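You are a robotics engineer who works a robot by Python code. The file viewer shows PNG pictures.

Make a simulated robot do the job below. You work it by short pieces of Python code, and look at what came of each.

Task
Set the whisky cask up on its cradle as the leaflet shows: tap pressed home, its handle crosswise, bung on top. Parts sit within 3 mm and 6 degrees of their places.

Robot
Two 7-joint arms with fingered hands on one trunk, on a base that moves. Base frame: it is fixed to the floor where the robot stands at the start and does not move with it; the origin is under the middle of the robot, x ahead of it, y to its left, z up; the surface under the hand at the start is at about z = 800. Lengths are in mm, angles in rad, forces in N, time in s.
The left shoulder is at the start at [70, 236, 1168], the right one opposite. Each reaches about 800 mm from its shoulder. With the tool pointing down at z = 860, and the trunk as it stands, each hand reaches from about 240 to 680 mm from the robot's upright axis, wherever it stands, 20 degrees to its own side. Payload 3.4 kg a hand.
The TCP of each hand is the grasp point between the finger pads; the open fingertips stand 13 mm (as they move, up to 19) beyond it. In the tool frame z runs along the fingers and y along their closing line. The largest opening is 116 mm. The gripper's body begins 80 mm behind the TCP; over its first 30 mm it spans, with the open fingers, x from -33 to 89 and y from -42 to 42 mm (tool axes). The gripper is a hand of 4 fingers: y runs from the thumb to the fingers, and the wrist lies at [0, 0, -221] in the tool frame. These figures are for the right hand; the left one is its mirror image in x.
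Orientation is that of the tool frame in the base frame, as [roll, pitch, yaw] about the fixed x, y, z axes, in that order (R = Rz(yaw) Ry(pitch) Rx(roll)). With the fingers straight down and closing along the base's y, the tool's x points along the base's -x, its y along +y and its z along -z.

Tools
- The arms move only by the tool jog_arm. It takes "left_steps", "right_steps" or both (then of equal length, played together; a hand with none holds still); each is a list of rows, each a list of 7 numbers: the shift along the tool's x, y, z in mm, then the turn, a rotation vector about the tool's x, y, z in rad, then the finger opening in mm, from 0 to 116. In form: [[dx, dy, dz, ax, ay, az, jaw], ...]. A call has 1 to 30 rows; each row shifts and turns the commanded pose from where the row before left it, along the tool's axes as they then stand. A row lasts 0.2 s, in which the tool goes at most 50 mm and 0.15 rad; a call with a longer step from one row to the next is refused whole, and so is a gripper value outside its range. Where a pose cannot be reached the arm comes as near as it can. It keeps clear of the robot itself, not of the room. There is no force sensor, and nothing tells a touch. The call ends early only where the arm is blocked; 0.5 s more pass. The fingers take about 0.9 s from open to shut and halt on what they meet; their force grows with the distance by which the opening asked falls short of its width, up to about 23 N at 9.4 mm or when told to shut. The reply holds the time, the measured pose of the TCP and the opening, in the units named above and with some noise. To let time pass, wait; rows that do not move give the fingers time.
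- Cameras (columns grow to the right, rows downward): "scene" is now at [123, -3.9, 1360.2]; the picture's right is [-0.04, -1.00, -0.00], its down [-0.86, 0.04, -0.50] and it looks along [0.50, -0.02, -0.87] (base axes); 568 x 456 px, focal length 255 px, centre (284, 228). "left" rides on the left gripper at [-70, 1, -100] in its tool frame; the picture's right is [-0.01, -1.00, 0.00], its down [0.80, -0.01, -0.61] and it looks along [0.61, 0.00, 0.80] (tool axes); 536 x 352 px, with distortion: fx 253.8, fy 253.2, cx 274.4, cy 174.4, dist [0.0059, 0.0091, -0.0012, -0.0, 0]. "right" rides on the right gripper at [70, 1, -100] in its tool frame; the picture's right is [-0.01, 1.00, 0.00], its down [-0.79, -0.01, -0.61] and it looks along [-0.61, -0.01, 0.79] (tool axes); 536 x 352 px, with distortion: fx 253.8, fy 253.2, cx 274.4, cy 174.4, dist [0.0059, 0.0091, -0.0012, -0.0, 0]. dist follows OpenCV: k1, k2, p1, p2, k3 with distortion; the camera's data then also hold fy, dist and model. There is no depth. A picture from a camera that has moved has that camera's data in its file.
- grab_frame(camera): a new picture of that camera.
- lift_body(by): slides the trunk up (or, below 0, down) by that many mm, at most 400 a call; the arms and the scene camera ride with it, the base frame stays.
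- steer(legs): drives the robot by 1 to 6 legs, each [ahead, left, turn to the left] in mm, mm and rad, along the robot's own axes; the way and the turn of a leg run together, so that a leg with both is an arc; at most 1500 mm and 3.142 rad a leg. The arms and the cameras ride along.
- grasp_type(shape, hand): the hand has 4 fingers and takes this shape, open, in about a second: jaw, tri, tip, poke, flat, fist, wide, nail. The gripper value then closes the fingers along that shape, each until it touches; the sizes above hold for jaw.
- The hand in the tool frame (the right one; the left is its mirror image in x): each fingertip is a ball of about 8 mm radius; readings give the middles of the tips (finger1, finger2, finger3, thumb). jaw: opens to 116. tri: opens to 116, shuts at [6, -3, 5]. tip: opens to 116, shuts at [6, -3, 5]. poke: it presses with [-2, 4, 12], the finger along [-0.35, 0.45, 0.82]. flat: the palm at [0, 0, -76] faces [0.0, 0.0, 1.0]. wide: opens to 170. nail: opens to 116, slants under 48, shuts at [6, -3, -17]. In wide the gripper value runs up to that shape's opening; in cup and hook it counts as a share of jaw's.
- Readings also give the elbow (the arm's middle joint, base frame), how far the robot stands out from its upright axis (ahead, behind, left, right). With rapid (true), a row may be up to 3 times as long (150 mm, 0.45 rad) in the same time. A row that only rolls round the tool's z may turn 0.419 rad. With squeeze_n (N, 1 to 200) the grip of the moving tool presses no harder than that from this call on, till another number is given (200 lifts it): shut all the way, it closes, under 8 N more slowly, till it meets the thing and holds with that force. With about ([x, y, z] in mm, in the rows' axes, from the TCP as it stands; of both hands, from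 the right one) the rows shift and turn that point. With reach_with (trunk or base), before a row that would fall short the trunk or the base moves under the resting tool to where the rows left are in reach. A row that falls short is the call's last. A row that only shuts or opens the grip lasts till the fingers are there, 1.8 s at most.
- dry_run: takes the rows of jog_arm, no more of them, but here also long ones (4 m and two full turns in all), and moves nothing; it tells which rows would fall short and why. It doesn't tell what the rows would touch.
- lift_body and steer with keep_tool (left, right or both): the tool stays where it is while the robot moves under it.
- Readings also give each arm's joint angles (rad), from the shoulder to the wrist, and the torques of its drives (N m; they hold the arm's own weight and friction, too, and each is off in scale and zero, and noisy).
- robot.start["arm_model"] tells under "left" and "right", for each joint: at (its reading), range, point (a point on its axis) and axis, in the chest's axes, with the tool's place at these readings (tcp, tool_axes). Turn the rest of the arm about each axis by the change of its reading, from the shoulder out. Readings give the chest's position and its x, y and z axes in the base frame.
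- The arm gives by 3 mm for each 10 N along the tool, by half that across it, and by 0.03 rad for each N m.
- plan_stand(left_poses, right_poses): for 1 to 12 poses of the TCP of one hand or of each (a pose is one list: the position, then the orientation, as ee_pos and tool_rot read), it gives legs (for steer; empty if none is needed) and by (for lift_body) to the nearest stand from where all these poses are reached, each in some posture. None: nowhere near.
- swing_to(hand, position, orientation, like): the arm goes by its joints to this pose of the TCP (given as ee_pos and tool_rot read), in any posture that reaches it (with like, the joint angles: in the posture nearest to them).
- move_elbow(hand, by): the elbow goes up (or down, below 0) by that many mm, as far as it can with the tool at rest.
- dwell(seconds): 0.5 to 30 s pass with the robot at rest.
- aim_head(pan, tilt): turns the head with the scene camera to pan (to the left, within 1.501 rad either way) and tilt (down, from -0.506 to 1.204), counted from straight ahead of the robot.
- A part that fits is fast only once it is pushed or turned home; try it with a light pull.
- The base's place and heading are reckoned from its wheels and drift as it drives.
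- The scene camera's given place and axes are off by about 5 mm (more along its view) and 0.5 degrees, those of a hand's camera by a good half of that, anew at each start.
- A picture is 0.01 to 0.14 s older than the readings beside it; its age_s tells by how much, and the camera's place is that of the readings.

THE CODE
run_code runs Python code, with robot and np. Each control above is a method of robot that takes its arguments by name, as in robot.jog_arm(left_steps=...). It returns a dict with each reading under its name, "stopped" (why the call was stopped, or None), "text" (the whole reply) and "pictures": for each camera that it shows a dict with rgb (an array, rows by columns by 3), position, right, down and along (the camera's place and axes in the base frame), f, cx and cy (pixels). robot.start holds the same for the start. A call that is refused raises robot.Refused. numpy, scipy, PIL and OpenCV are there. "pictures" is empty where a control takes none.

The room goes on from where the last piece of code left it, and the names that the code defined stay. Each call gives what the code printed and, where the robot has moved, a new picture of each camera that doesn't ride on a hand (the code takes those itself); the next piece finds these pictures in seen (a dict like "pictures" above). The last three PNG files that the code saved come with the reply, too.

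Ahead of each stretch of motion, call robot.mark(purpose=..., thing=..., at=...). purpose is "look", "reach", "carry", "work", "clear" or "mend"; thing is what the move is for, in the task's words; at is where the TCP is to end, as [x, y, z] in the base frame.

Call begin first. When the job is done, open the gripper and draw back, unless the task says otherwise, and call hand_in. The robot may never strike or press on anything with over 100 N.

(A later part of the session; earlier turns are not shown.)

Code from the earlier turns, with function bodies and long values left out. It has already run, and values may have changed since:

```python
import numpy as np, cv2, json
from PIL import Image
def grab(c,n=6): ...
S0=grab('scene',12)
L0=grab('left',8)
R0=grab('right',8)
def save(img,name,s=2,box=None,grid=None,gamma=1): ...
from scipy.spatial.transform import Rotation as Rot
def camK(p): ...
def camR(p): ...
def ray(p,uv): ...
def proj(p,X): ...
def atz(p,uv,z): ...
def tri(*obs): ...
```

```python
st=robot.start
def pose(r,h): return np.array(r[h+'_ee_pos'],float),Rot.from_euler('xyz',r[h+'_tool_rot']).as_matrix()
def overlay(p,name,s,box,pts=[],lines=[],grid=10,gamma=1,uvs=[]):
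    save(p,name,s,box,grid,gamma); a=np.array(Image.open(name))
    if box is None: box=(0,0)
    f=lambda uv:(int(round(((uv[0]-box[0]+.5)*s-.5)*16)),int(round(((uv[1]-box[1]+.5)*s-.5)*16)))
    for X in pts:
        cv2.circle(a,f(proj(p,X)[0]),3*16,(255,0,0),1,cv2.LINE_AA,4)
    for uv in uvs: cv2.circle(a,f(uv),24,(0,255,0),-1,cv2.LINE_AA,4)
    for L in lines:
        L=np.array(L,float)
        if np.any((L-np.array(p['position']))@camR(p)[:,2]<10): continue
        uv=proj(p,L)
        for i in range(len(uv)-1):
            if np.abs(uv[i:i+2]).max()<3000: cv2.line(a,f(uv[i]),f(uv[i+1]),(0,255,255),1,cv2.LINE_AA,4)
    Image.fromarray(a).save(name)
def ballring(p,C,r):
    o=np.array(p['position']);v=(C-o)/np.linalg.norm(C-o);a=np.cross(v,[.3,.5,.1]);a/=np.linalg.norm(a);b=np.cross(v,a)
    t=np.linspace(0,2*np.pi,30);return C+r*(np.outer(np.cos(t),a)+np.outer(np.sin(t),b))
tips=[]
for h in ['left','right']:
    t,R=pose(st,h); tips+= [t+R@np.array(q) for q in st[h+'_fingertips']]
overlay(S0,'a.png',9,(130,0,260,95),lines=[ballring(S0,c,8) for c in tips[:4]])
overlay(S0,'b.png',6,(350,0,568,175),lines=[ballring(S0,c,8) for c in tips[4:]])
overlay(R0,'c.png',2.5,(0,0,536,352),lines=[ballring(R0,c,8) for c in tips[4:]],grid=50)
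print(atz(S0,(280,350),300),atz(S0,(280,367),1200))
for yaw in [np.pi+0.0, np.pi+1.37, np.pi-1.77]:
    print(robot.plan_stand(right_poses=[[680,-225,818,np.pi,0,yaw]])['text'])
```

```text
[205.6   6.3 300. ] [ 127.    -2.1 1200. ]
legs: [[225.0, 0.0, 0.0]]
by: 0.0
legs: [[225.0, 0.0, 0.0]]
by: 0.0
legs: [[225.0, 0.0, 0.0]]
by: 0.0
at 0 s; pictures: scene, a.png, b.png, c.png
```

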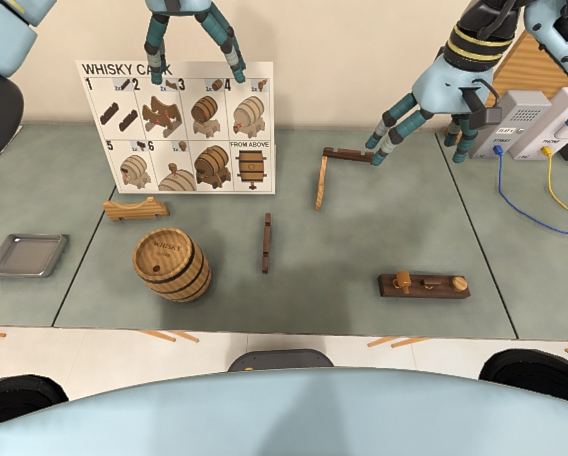

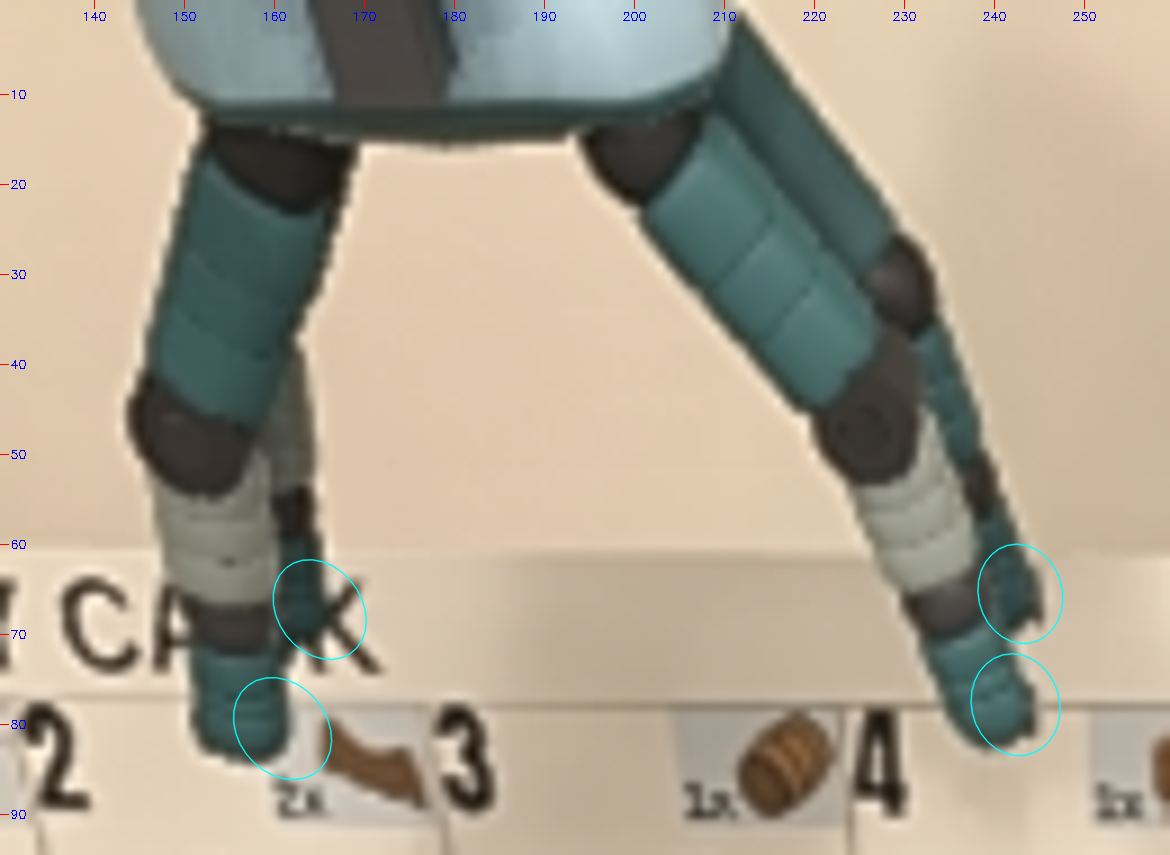

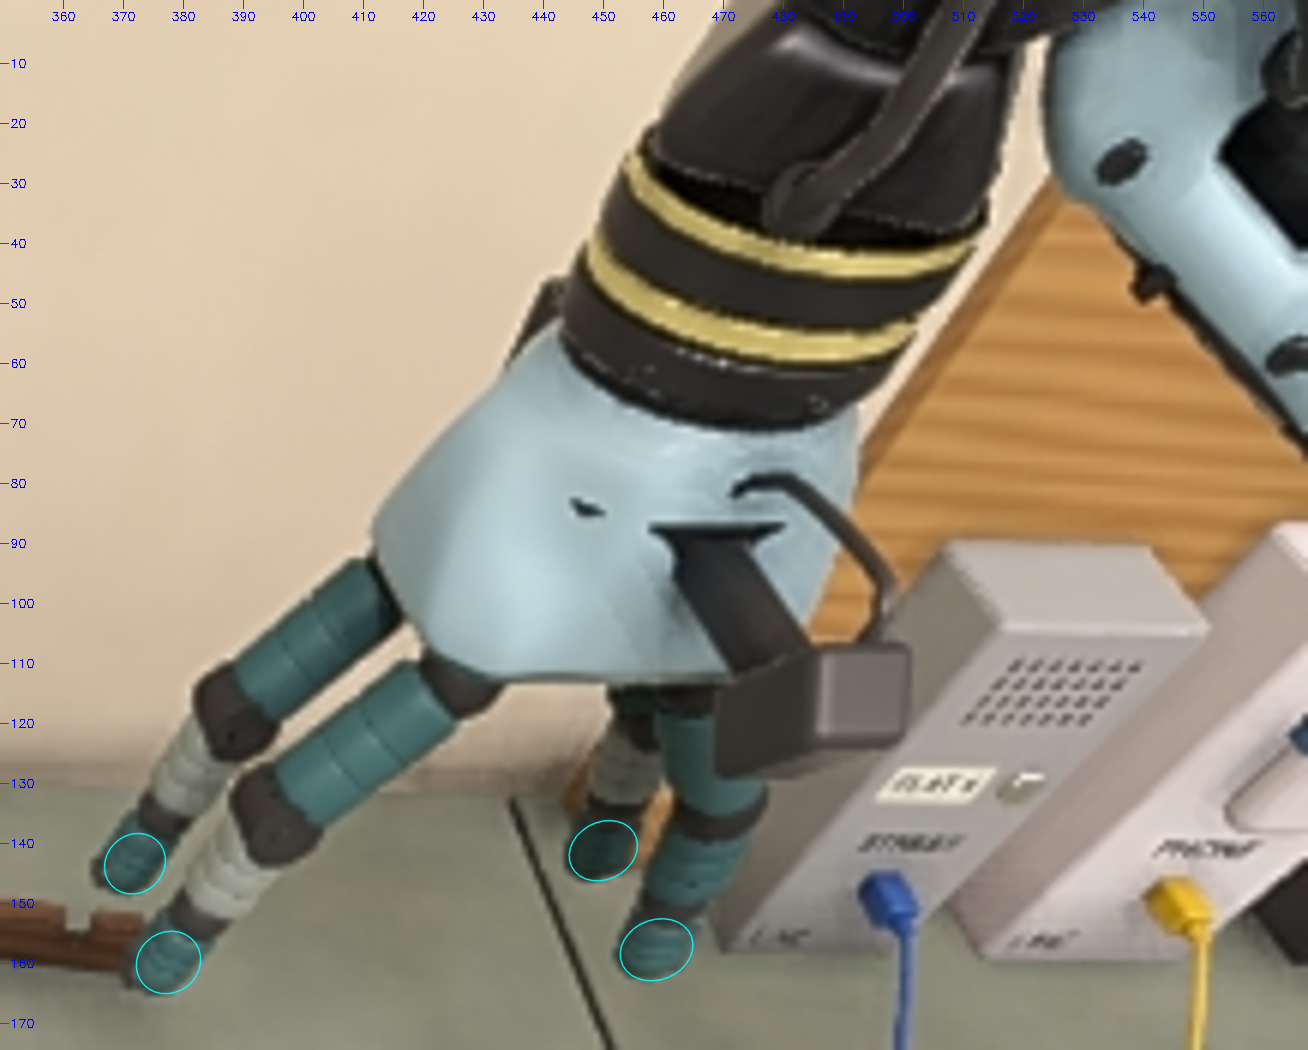

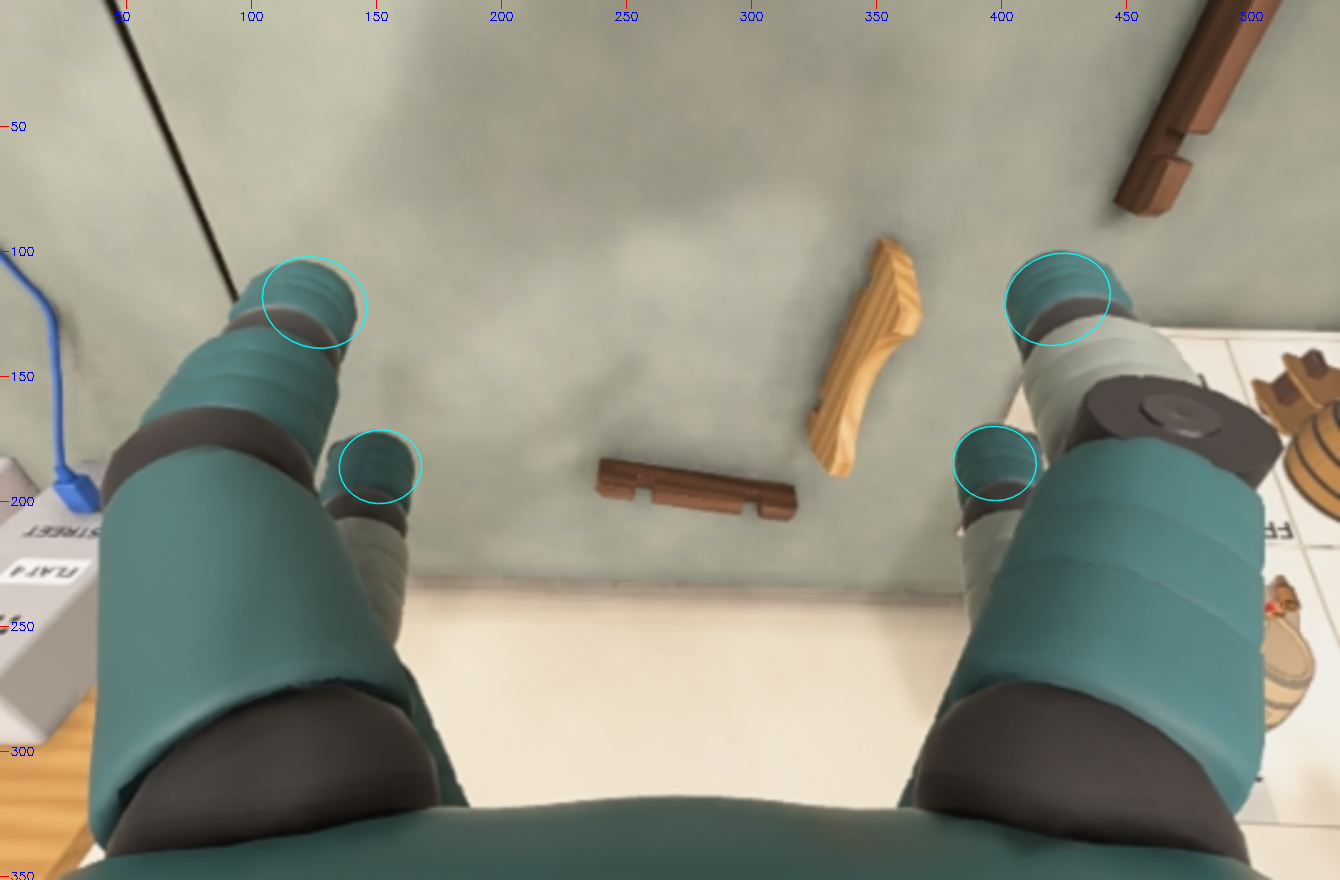

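```python
from scipy.ndimage import map_coordinates, gaussian_filter
rs=[robot.grab_frame(camera='right') for i in range(10)]
print(rs[0].keys())
np.set_printoptions(precision=4,suppress=True,linewidth=160)
print(np.array([r['pictures']['right']['position'] for r in rs]).std(0), np.array([r['pictures']['right']['along'] for r in rs]).std(0))
if 'right_ee_pos' in rs[0]:
    print(np.array([r['right_ee_pos'] for r in rs]).std(0),np.array([r['right_ee_pos'] for r in rs]).mean(0))
print(rs[0]['text'])
np.set_printoptions(precision=2,suppress=True,linewidth=160)
# saddle R side face points, in its own plane
def onplane(p,uv,X0,n):
    o,v=ray(p,uv); return o+v*((np.array(X0)-o)@n)/(v@n)
a=atz(R0,(351,94.3),800); b=atz(R0,(321.8,170),800); print(a,b,np.linalg.norm(a-b))
u=(b-a)/np.linalg.norm(b-a); n=np.cross(u,[0,0,1]); c=(a+b)/2
for uv in [(351,94.3),(346.8,107),(348,109),(346,114.5),(343.3,114.5),(327,158),(324.5,162.5),(356,102.5),(359.8,125),(356.5,132.5),(347,141),(340,155),(335.5,170),(333.5,184),(331,189.3),(324,179)]:
    X=onplane(R0,uv,c,n); print(uv,(X-c)@u,X[2]-800)
a=atz(R0,(239.5,182.7),800); b=atz(R0,(317,193.7),800); print(a,b,np.linalg.norm(a-b))
u=(b-a)/np.linalg.norm(b-a); n=np.cross(u,[0,0,1]); c=(a+b)/2
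for uv in [(238,192),(241,193),(253,194),(261,195),(297,199.7),(303,200.3),(318.5,201),(253.5,190),(303,196)]:
    X=onplane(R0,uv,c,n); print(uv,(X-c)@u,X[2]-800)
save(R0,'a.png',10,(430,0,536,100),10)
save(L0,'b.png',10,(400,0,510,105),10)
```

```text
dict_keys(['stopped', 'text', 'taken', 'pictures'])
[0. 0. 0.] [0. 0. 0.]
taken
[ 495.65 -119.26  800.  ] [ 632.98 -147.59  800.  ] 140.22449610232127
(351, 94.3) -70.11224805116069 0.0
(346.8, 107) -51.51159093348036 2.803856366912669
(348, 109) -51.590322069709295 10.48399436416912
(346, 114.5) -43.070107760106325 11.101245785028254
(343.3, 114.5) -38.22989482435193 0.4046989447285796
(327, 158) 42.01100233586991 2.6291034317689537
(324.5, 162.5) 54.06786772003301 -0.8901279919923581
(356, 102.5) -69.37755656511723 29.768086485676918
(359.8, 125) -55.224116996025174 70.18819152329513
(356.5, 132.5) -44.30965487773582 70.19543122044331
(347, 141) -21.204083269107088 52.695945506303815
(340, 155) 5.158937185493414 49.098770183415354
(335.5, 170) 28.666088105446853 55.45648507619626
(333.5, 184) 45.45395733642526 69.05625971848713
(331, 189.3) 56.79565568616447 68.46592651429455
(324, 179) 70.35220322938818 25.818653671195307
[ 660.95 -297.98  800.  ] [ 689.81 -150.94  800.  ] 149.85332116661294
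(238, 192) -74.74017546738122 26.274123829768087
(241, 193) -69.22063757254632 27.82066398635334
(253, 194) -47.81645741234491 26.091334086575216
(261, 195) -33.30827416145219 25.815844774183574
(297, 199.7) 33.417418834020914 25.104708857835703
(303, 200.3) 44.81095704289425 24.484223038266464
(318.5, 201) 74.98185410380546 20.49649167847042
(253.5, 190) -47.635044880888735 15.053280045883639
(303, 196) 45.92590192026683 12.472212380541123
at 0 s; pictures: a.png, b.png
```

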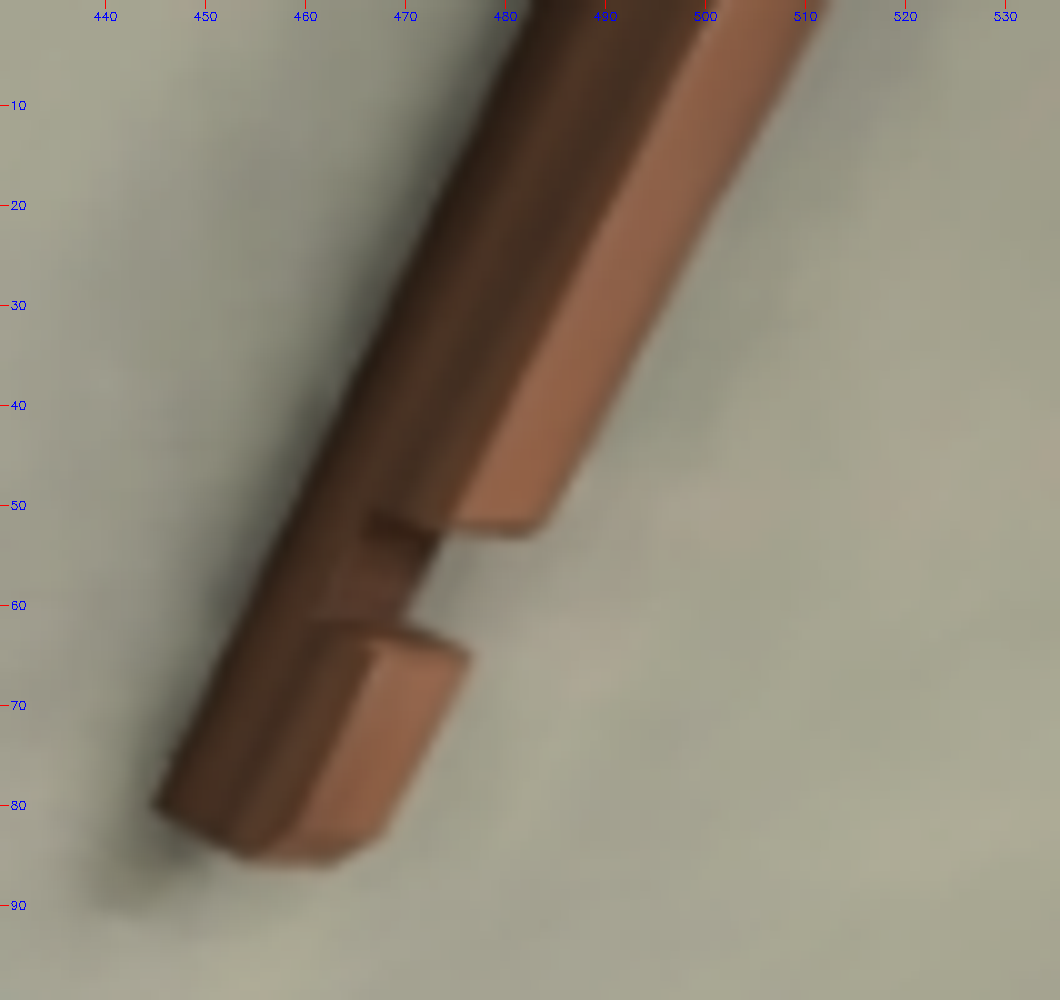

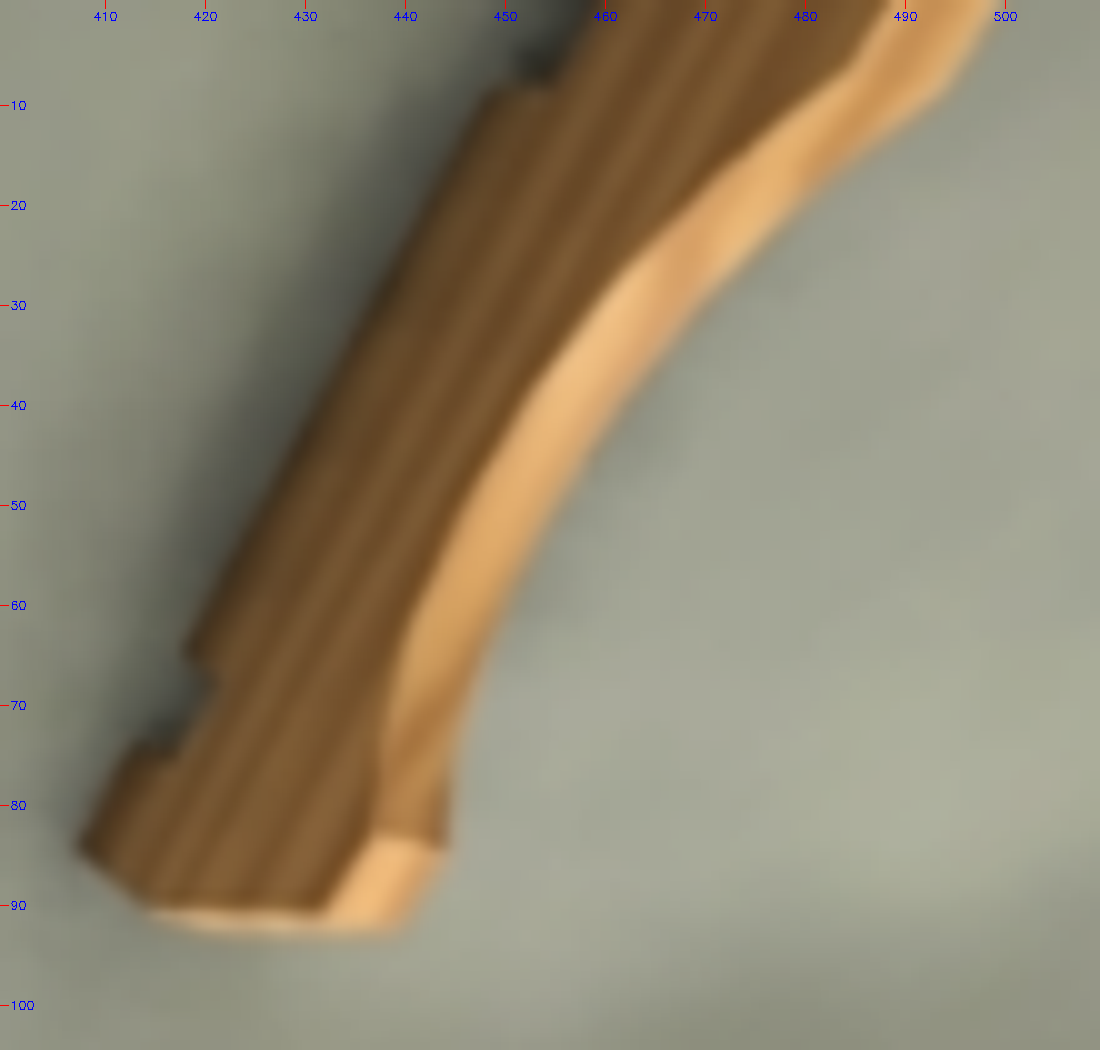

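```python
src=r'''
import numpy as np, cv2
from scipy.ndimage import map_coordinates, gaussian_filter
from scipy.spatial.transform import Rotation as Rot
from scipy.optimize import least_squares
V={}      # views
PR={}     # params name->value
SIG={}    # prior sigma name->(mean,sigma)
def addp(n,v,s): PR[n]=float(v); SIG[n]=(float(v),float(s))
def add6(n,v,sp,sr):
    sp=np.broadcast_to(sp,3); sr=np.broadcast_to(sr,3)
    for i in range(3): addp(f'{n}.{i}',v[i],sp[i]); addp(f'{n}.{i+3}',v[i+3],sr[i])
def get6(P,n): return np.array([P[f'{n}.{i}'] for i in range(6)])
def rv(v): return cv2.Rodrigues(np.array(v,float))[0]
def Rz(a): return rv([0,0,a])
def Ry(a): return rv([0,a,0])
def Rx(a): return rv([a,0,0])
def cam(P,vn,local=False):
    v=V[vn]; p=v['p']; R=v['R']; o=v['o']; c=get6(P,'cam_'+v['cam'])
    o=o+R@c[:3]; R=R@rv(c[3:])
    if not local:
        e=get6(P,'v_'+vn); o=o+e[:3]; R=rv(e[3:])@R
        s=get6(P,'stand%d'%v['stand']); c0=np.array([400,0,800.]); Rs=rv(s[3:]); o=Rs@(o-c0)+c0+s[:3]; R=Rs@R
    return o,R
def camp(vn,local=False):
    o,R=cam(PR,vn,local); q=dict(V[vn]['p']); q.update(position=o,right=R[:,0],down=R[:,1],along=R[:,2]); return q
def pj(v,o,R,X):
    K,d=v['K'],v['d']; c=(X-o)@R
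    x=c[:,0]/c[:,2];y=c[:,1]/c[:,2];r2=x*x+y*y; f=1+d[0]*r2+d[1]*r2*r2
    return np.c_[K[0,0]*(x*f+2*d[2]*x*y)+K[0,2],K[1,1]*(y*f+d[2]*(r2+2*y*y))+K[1,2]]
def mirror(h): return np.array(h+[(-u,w) for u,w in h[::-1]],float)
def prof(P,kind):
    if kind=='rail':
        L,H,c,s,n,d,k=[P['r_'+q] for q in 'L H c s n d k'.split()]
        return mirror([(L/2,0),(L/2,H-c),(L/2-c,H),(s+n/2+k,H),(s+n/2,H-k),(s+n/2,H-d),(s-n/2,H-d),(s-n/2,H-k),(s-n/2-k,H)]),P['r_T']
    W,h1,Wh,H,a,lo,s,n,d,k=[P['s_'+q] for q in 'W h1 Wh H a lo s n d k'.split()]
    sag=H-lo; Rr=(a*a+sag*sag)/(2*sag); th=np.arcsin(a/Rr)
    arc=[(Rr*np.sin(t),lo+Rr-Rr*np.cos(t)) for t in np.linspace(th,0,7)[:-1]]+[(.01,lo)]
    return mirror([(s-n/2-k,0),(s-n/2,k),(s-n/2,d),(s+n/2,d),(s+n/2,k),(s+n/2+k,0),(W/2,0),(W/2,h1),(Wh/2,H)]+arc),P['s_T']
def verts(P,kind):
    pr,T=prof(P,kind); n=len(pr)
    return np.r_[np.c_[pr[:,0],np.full(n,-T/2),pr[:,1]],np.c_[pr[:,0],np.full(n,T/2),pr[:,1]]]
def edges(P,kind):
    pr,T=prof(P,kind); n=len(pr); E=[]
    for i in range(n):
        j=(i+1)%n; E+=[(i,j),(i+n,j+n)]
        a=pr[i]-pr[i-1]; b=pr[j]-pr[i]
        if np.linalg.norm(a)>.1 and np.linalg.norm(b)>.1 and a@b/np.linalg.norm(a)/np.linalg.norm(b)<.96: E.append((i,i+n))
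    return E
OBJ={}   # name->dict(kind, hand or None)
def opose(P,on,vn=None):
    q=get6(P,on); ob=OBJ[on]
    if ob.get('hand'):
        t,R=V[vn]['tool'][ob['hand']]; return t+R@q[:3],R@rv(q[3:])@ob['R0']
    return q[:3]+[0,0,P['zt']],Rz(q[5])@rv([q[3],q[4],0])
def islocal(on,vn): return OBJ[on].get('hand')==V[vn]['cam']
def inpoly(pr,u,w):
    ins=np.zeros(u.shape,bool)
    for i in range(len(pr)):
        (x1,y1),(x2,y2)=pr[i-1],pr[i]
        if y1!=y2: ins^=((y1>w)!=(y2>w))&(u<(x2-x1)*(w-y1)/(y2-y1)+x1)
    return ins
def occl(P,on,vn,X,o):
    t,R=opose(P,on,vn); pr,T=prof(P,OBJ[on]['kind'])
    x=(X-t)@R; d=(o-t)@R-x; d/=np.linalg.norm(d,axis=1)[:,None]
    s=np.r_[np.arange(.7,20,1.),np.arange(20,150,3.)]
    q=x[:,None]+d[:,None]*s[None,:,None]
    return ((np.abs(q[...,1])<T/2-1e-4)&inpoly(pr,q[...,0],q[...,2])).any(1)
def samples(vn,on,step=2.):
    v=V[vn]; kind=OBJ[on]['kind']; o,R=cam(PR,vn,islocal(on,vn)); t,Ro=opose(PR,on,vn); W=verts(PR,kind)@Ro.T+t
    I=[];J=[];A=[]
    for i,j in edges(PR,kind):
        l=np.linalg.norm(W[i]-W[j]); m=int(l/.4)+2; a=np.linspace(0,1,m); X=W[i]+np.outer(a,W[j]-W[i])
        ok=((X-o)@R[:,2])>15
        if ok.sum()<2: continue
        a=a[ok]; uv=pj(v,o,R,X[ok]); s=np.r_[0,np.cumsum(np.linalg.norm(np.diff(uv,axis=0),axis=1))]
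        if s[-1]<2.5: continue
        k=max(1,min(200,int((s[-1]-2)/step))); aa=np.interp(1+(np.arange(k)+.5)*(s[-1]-2)/k,s,a)
        I+=[i]*k;J+=[j]*k;A+=list(aa)
    I=np.array(I,int);J=np.array(J,int);A=np.array(A)
    if len(I)==0: return I,J,A,np.zeros((0,2)),np.zeros((0,2))
    X=W[I]+(W[J]-W[I])*A[:,None]; uv=pj(v,o,R,X); h,w=v['img'].shape[:2]
    ok=(uv[:,0]>3)&(uv[:,0]<w-4)&(uv[:,1]>3)&(uv[:,1]<h-4)
    I,J,A,X,uv=I[ok],J[ok],A[ok],X[ok],uv[ok]
    if len(I)==0: return I,J,A,np.zeros((0,2)),np.zeros((0,2))
    ok=np.ones(len(I),bool)
    for o2 in v['objs']: ok&=~occl(PR,o2,vn,X,o)
    ok&=~v['mask'][np.round(uv[:,1]).astype(int),np.round(uv[:,0]).astype(int)]
    d=W[J]-W[I]; d/=np.linalg.norm(d,axis=1)[:,None]; tg=pj(v,o,R,X+.1*d)-uv; tg/=np.linalg.norm(tg,axis=1)[:,None]
    return I[ok],J[ok],A[ok],uv[ok],np.c_[-tg[ok,1],tg[ok,0]]
def findedge(v,uv,nn,rng,thr=5):
    s=np.arange(-rng-.5,rng+.51,.25); q=uv[:,None]+nn[:,None]*s[None,:,None]
    pr=np.stack([map_coordinates(v['f'][k],[q[...,1],q[...,0]],order=3,prefilter=False,mode='nearest') for k in range(3)],-1)
    g=np.linalg.norm(pr[:,2:]-pr[:,:-2],axis=2)*2; s=s[1:-1]
    pk=np.zeros_like(g,bool); pk[:,1:-1]=(g[:,1:-1]>=g[:,:-2])&(g[:,1:-1]>g[:,2:])
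    sc=g*pk*np.exp(-.5*(s/rng)**2); k=np.clip(sc.argmax(1),1,len(s)-2); r=np.arange(len(uv))
    a,b,c=g[r,k-1],g[r,k],g[r,k+1]; off=s[k]+.25*np.clip(.5*(a-c)/(a-2*b+c-1e-9),-1,1)
    ok=(sc.max(1)>thr)
    return uv+nn*off[:,None],ok,np.clip(b/25,.2,1)
def match(vn,on,rng):
    I,J,A,uv,nn=samples(vn,on)
    if len(I)==0: return None
    m,ok,w=findedge(V[vn],uv,nn,rng)
    # drop samples with a near parallel neighbour edge
    D=uv[:,None]-uv[None]; dn=np.abs((D*nn[:,None]).sum(2)); dt=np.abs(D[...,0]*nn[:,None,1]-D[...,1]*nn[:,None,0])
    near=((dn<2.2)&(dn>.3)&(dt<1.6)&(np.abs(nn@nn.T)>.8)).any(1); w=w*np.where(near,.3,1)
    return dict(vn=vn,on=on,I=I[ok],J=J[ok],A=A[ok],m=m[ok],n=nn[ok],w=w[ok])
def resid(P,M):
    if 'fn' in M: return M['fn'](P)
    vn,on=M['vn'],M['on']; o,R=cam(P,vn,islocal(on,vn)); t,Ro=opose(P,on,vn); W=verts(P,OBJ[on]['kind'])@Ro.T+t
    X=W[M['I']]+(W[M['J']]-W[M['I']])*M['A'][:,None]
    return ((pj(V[vn],o,R,X)-M['m'])*M['n']).sum(1)
class Trk(dict):
    def __init__(s,d): super().__init__(d); s.used=set()
    def __getitem__(s,k): s.used.add(k); return dict.__getitem__(s,k)
EXTRA=[]
def solve(Ms,free=None,it=4,c=.4,sig=.6):
    global COV,NAMES
    deps=[]
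    for M in Ms: T=Trk(PR); resid(T,M); deps.append(T.used)
    names=[n for n in PR if SIG[n][1]>0 and any(n in d for d in deps) and (free is None or any(n.startswith(f) for f in free))]
    ix={n:i for i,n in enumerate(names)}; mu=np.array([SIG[n][0] for n in names]); sg=np.array([SIG[n][1] for n in names])
    for _ in range(it):
        x=np.array([PR[n] for n in names]); Hh=np.diag(1/sg**2); g=(x-mu)/sg**2
        for M,dp in zip(Ms,deps):
            r=resid(PR,M); ns=[n for n in dp if n in ix]
            if len(r)==0 or not ns: continue
            Jm=np.zeros((len(r),len(ns)))
            for k,n in enumerate(ns):
                old=PR[n]; PR[n]=old+1e-5; Jm[:,k]=(resid(PR,M)-r)/1e-5; PR[n]=old
            w=M['w']/sig**2/(1+(r/M.get('c',c))**2); ii=[ix[n] for n in ns]
            Hh[np.ix_(ii,ii)]+=Jm.T@(Jm*w[:,None]); g[ii]+=Jm.T@(w*r)
        dx=-np.linalg.solve(Hh,g)
        for n,d in zip(names,dx): PR[n]+=d
    COV=np.linalg.inv(Hh); NAMES=ix
def sd(n): return np.sqrt(COV[NAMES[n],NAMES[n]]) if n in NAMES else 0
def fit(views=None,free=None,rngs=(3,2,1.5),extra=True,objs=None):
    for rng in rngs:
        Ms=[match(vn,on,rng) for vn in (views or V) for on in V[vn]['objs'] if objs is None or on in objs]; Ms=[M for M in Ms if M]
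        solve(Ms+(EXTRA if extra else []),free,c=max(.35,rng/4))
    return Ms
def show(*pre):
    for p in pre:
        if p+'.0' in PR:
            q=get6(PR,p); s=[sd(f'{p}.{i}') for i in range(6)]
            print(p,np.round(q[:3],2),np.round(np.degrees(q[3:]),2),'+-',np.round(s[:3],2),np.round(np.degrees(s[3:]),2))
        else: print(' '.join(f'{n}={PR[n]:.2f}({sd(n):.2f})' for n in PR if n.startswith(p)))
'''
open('lib.py','w').write(src); exec(src)
from scipy.ndimage import spline_filter
STAND=0
def addview(vn,p,c,objs,state=None,mask=[]):
    K,d=camK(p); img=p['rgb']; f=img.astype(float)
    mk=np.zeros(img.shape[:2],np.uint8)
    teal=((f[...,1]-f[...,0]>14)&(f[...,2]-f[...,0]>12)).astype(np.uint8)
    mk|=cv2.dilate(cv2.morphologyEx(teal,cv2.MORPH_OPEN,np.ones((2,2))),np.ones((7,7)))
    for poly in mask: cv2.fillPoly(mk,[np.array(poly,np.int32)],1)
    V[vn]=dict(p=p,cam=c,R=camR(p),o=np.array(p['position'],float),K=K,d=d,img=img,f=[spline_filter(gaussian_filter(f[...,k],.5)) for k in range(3)],objs=list(objs),stand=STAND,mask=mk>0,state=state)
    if state: V[vn]['tool']={h:pose(state,h) for h in ['left','right']}
    add6('v_'+vn,np.zeros(6),.3,.0015)
add6('cam_scene',np.zeros(6),[4,4,8],.008); add6('cam_left',np.zeros(6),[2,2,4],.005); add6('cam_right',np.zeros(6),[2,2,4],.005)
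add6('stand0',np.zeros(6),0,0); addp('zt',800,5)
for k,v in dict(L=150,H=26,c=5,s=40,n=13,d=13,k=1.5,T=12).items(): addp('r_'+k,v,2 if k!='k' else .5)
for k,v in dict(W=140,h1=26,Wh=112,H=69,a=45,lo=49,s=46,n=13,d=13,k=1.5,T=12).items(): addp('s_'+k,v,3 if k!='k' else .5)
def addobj(n,kind,x,y,yaw,z=0): OBJ[n]=dict(kind=kind); add6(n,[x,y,z,0,0,np.radians(yaw)],[20,20,0],[0,0,.2])
addobj('rA','rail',404,24,-4.1); addobj('rB','rail',681,-225.6,78.9); addobj('sR','saddle',565.5,-127.5,-11.6); addobj('sL','saddle',497,348,94.3)
addview('S0',S0,'scene',['rA','rB','sR','sL'],st); addview('L0',L0,'left',['rA','sR','sL'],st); addview('R0',R0,'right',['rA','rB','sR'],st)
def draw(vn,name,s=3,box=None,gamma=.8,objs=None,lines=[],pts=[]):
    v=V[vn]; h,w=v['img'].shape[:2]; box=box or (0,0,w,h)
    overlay(camp(vn),name,s,box,pts=pts,lines=lines,grid=10 if s>4 else 50,gamma=gamma); a=np.array(Image.open(name))
    for on in (v['objs'] if objs is None else objs):
        for uv in samples(vn,on,1.5)[3]:
            cv2.circle(a,(int(((uv[0]-box[0]+.5)*s-.5)*16),int(((uv[1]-box[1]+.5)*s-.5)*16)),16,(0,255,255),-1,cv2.LINE_AA,4)
    Image.fromarray(a).save(name)
draw('S0','a.png',4.5,(90,130,390,285)); draw('L0','b.png',3,(60,0,520,190)); draw('R0','c.png',4.5,(225,0,525,220))
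```

```text
at 0 s; pictures: a.png, b.png, c.png
```

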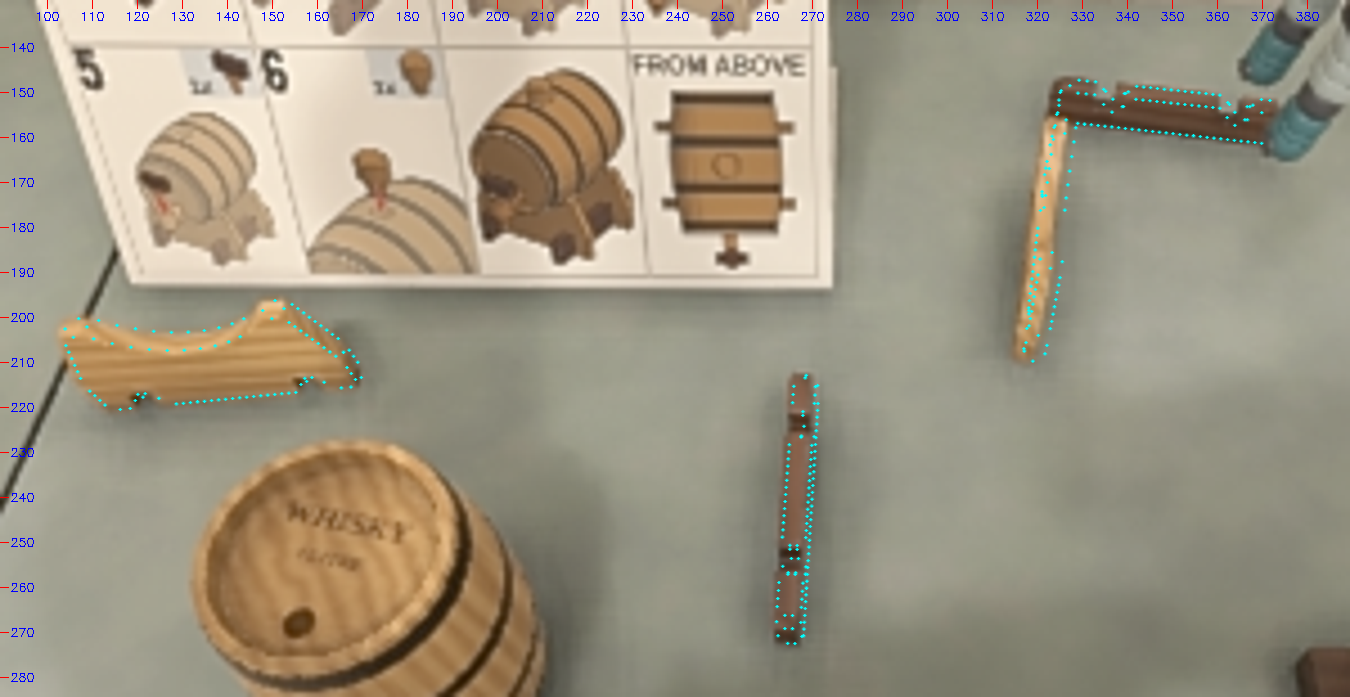

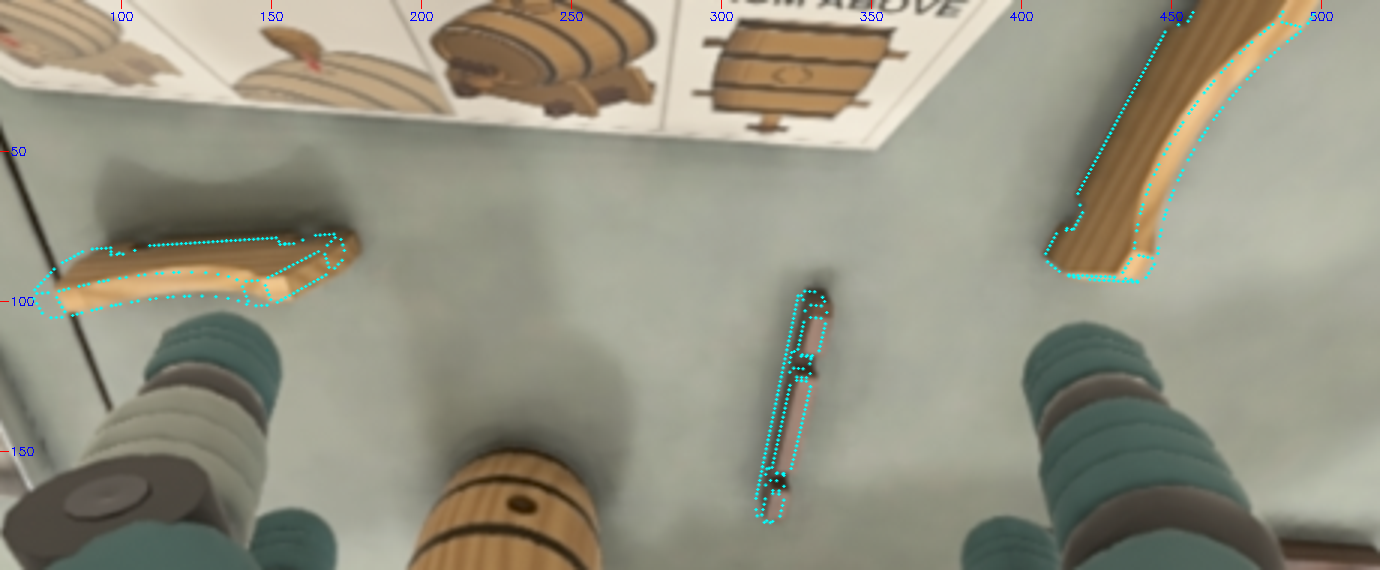

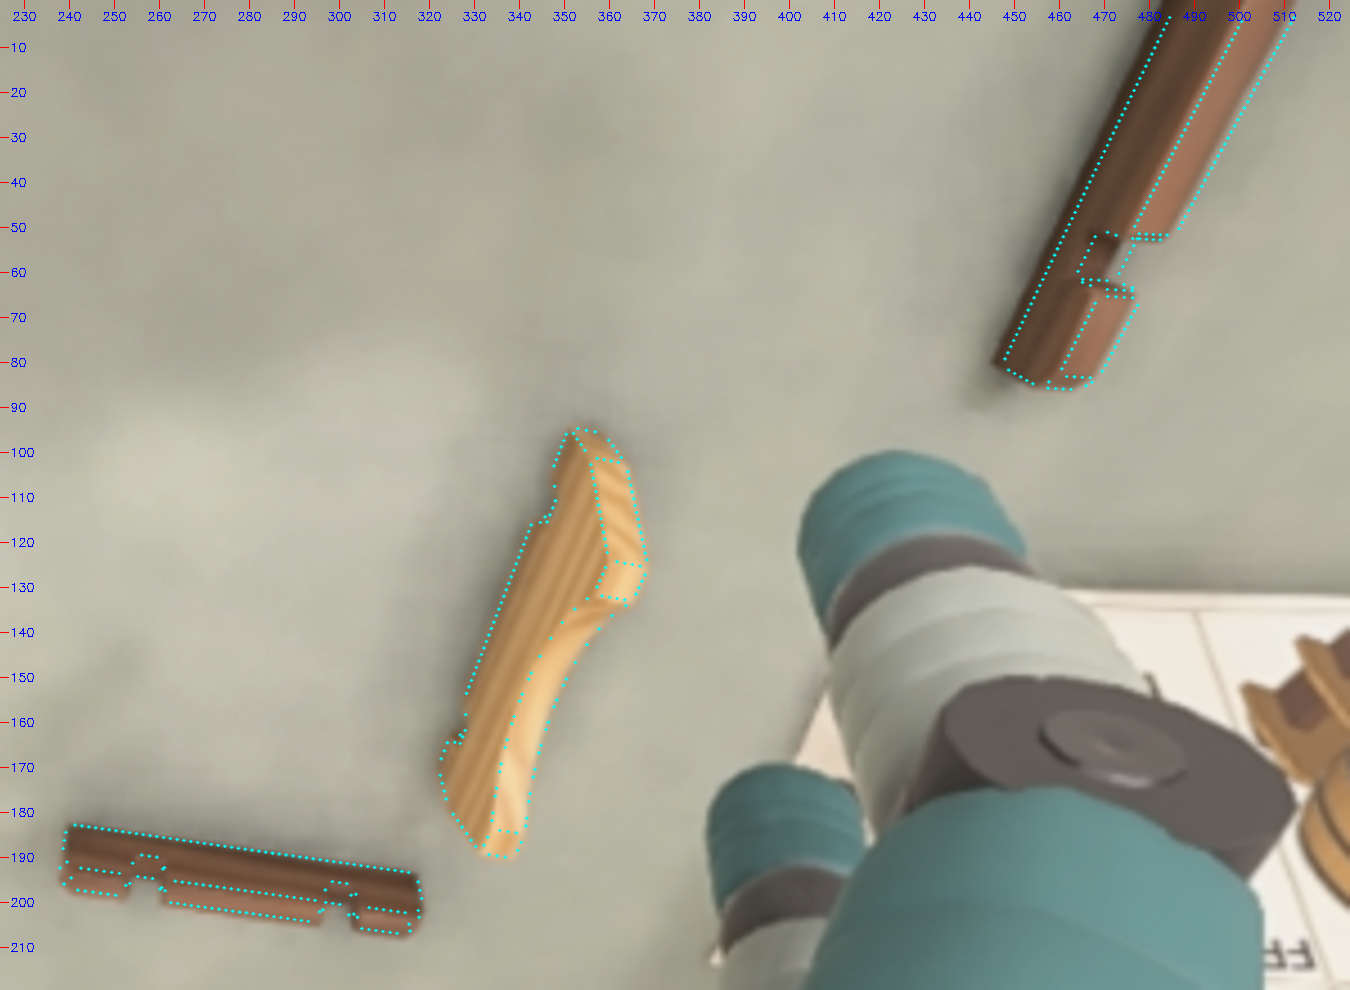

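```python
def ptobs(vn,on,loc,uv,w=1):
    def fn(P):
        o,R=cam(P,vn); t,Ro=opose(P,on,vn); return (pj(V[vn],o,R,(t+Ro@np.array(loc,float))[None])[0]-uv)
    return dict(fn=fn,w=np.full(2,w),c=3)
def fixobs(vn,X,uv,w=1):
    def fn(P):
        o,R=cam(P,vn); return (pj(V[vn],o,R,np.array(X,float)[None])[0]-uv)
    return dict(fn=fn,w=np.full(2,w),c=3)
seed=[ptobs('S0','sL',(-50.5,0,69),(149.8,198.3)),ptobs('L0','sL',(-50.5,0,69),(151.3,95.8)),ptobs('S0','sL',(50.5,0,69),(105.5,202.5)),ptobs('L0','sL',(50.5,0,69),(84,99.3)),
 ptobs('S0','sR',(-50.5,0,69),(320.8,186.3)),ptobs('R0','sR',(-50.5,0,69),(363,129.7)),ptobs('L0','sR',(-50.5,0,69),(438,87.5)),ptobs('S0','sR',(50.5,0,69),(324,157)),ptobs('R0','sR',(50.5,0,69),(335.5,187.5)),
 ptobs('S0','rA',(-47.5,0,26),(265,256.3)),ptobs('L0','rA',(-47.5,0,26),(319.5,163.2)),ptobs('S0','rA',(47.5,0,26),(267.1,221.5)),ptobs('L0','rA',(47.5,0,26),(330.5,117.8)),ptobs('R0','rA',(47.5,0,26),(471.8,65)),
 ptobs('S0','rB',(47.5,-6,26),(333.2,147.4)),ptobs('R0','rB',(47.5,-6,26),(302.8,206.5)),ptobs('S0','rB',(-47.5,-6,26),(364.8,151.2)),ptobs('R0','rB',(-47.5,-6,26),(253,199.5))]
solve(seed,free=['cam_','rA','rB','sL','sR','zt'],c=3)
show('cam_scene','cam_left','cam_right','rA','rB','sL','sR','zt')
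Ms=fit(rngs=(2,1.5,1.2,1.2))
show('cam_scene','cam_left','cam_right','rA','rB','sL','sR','zt','r_','s_')
for M in Ms: print(M['vn'],M['on'],len(M['w']),np.median(np.abs(resid(PR,M))).round(2))
draw('S0','a.png',4.5,(90,130,390,285)); draw('L0','b.png',3,(60,0,520,190))
overlay(camp('S0'),'c.png',3.5,(130,0,490,175),lines=[ballring(S0,c,8) for c in tips])
```

```text
cam_scene [-0.18  1.76  1.43] [0.05 0.45 0.18] +- [2.93 3.12 3.22] [0.29 0.24 0.22]
cam_left [-0.52  0.56 -4.31] [ 0.02 -0.13 -0.26] +- [1.78 1.78 2.46] [0.24 0.22 0.22]
cam_right [-0.5  -0.22  1.46] [ 0.06 -0.07 -0.03] +- [1.78 1.76 2.54] [0.25 0.24 0.23]
rA [404.46  21.48   0.  ] [ 0.    0.   -4.19] +- [2.2  1.95 0.  ] [0.   0.   0.76]
rB [ 684.46 -226.08    0.  ] [ 0.    0.   78.32] +- [2.82 2.41 0.  ] [0.   0.   1.13]
sL [498.37 343.91   0.  ] [ 0.    0.   94.33] +- [2.49 2.79 0.  ] [0.   0.   0.64]
sR [ 568.27 -127.86    0.  ] [  0.     0.   -12.57] +- [2.14 1.95 0.  ] [0.   0.   0.65]
zt=797.02(2.40)
cam_scene [0.98 0.4  5.42] [0.13 0.44 0.09] +- [2.17 2.76 3.09] [0.23 0.17 0.19]
cam_left [-0.32  1.01 -2.54] [-0.06  0.07 -0.14] +- [1.71 1.74 2.33] [0.17 0.16 0.17]
cam_right [ 0.06 -0.09  2.54] [ 0.04 -0.02  0.14] +- [1.72 1.69 2.15] [0.19 0.18 0.18]
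rA [405.22  20.03   0.  ] [ 0.    0.   -4.18] +- [1.9  1.56 0.  ] [0.   0.   0.23]
rB [ 681.3  -225.47    0.  ] [ 0.    0.   78.68] +- [2.48 2.01 0.  ] [0.   0.   0.31]
sL [497.75 339.84   0.  ] [ 0.    0.   94.15] +- [2.16 2.69 0.  ] [0.   0.   0.23]
sR [ 566.64 -128.03    0.  ] [  0.     0.   -12.06] +- [1.95 1.6  0.  ] [0.   0.   0.22]
zt=798.64(2.58)
r_L=149.65(0.93) r_H=29.23(0.28) r_c=5.84(0.47) r_s=39.97(0.36) r_n=12.52(0.53) r_d=15.39(0.47) r_k=1.18(0.39) r_T=11.99(0.16)
s_W=139.60(0.92) s_h1=28.36(1.13) s_Wh=112.13(0.84) s_H=69.40(0.58) s_a=44.51(0.35) s_lo=47.71(0.47) s_s=45.05(0.49) s_n=12.78(0.84) s_d=14.83(0.67) s_k=1.47(0.48) s_T=11.74(0.15)
S0 rA 87 0.25
S0 rB 74 0.16
S0 sR 58 0.23
S0 sL 77 0.23
L0 rA 124 0.13
L0 sR 137 0.1
L0 sL 122 0.11
R0 rA 150 0.07
R0 rB 122 0.13
R0 sR 120 0.17
at 0 s; pictures: a.png, b.png, c.png
```

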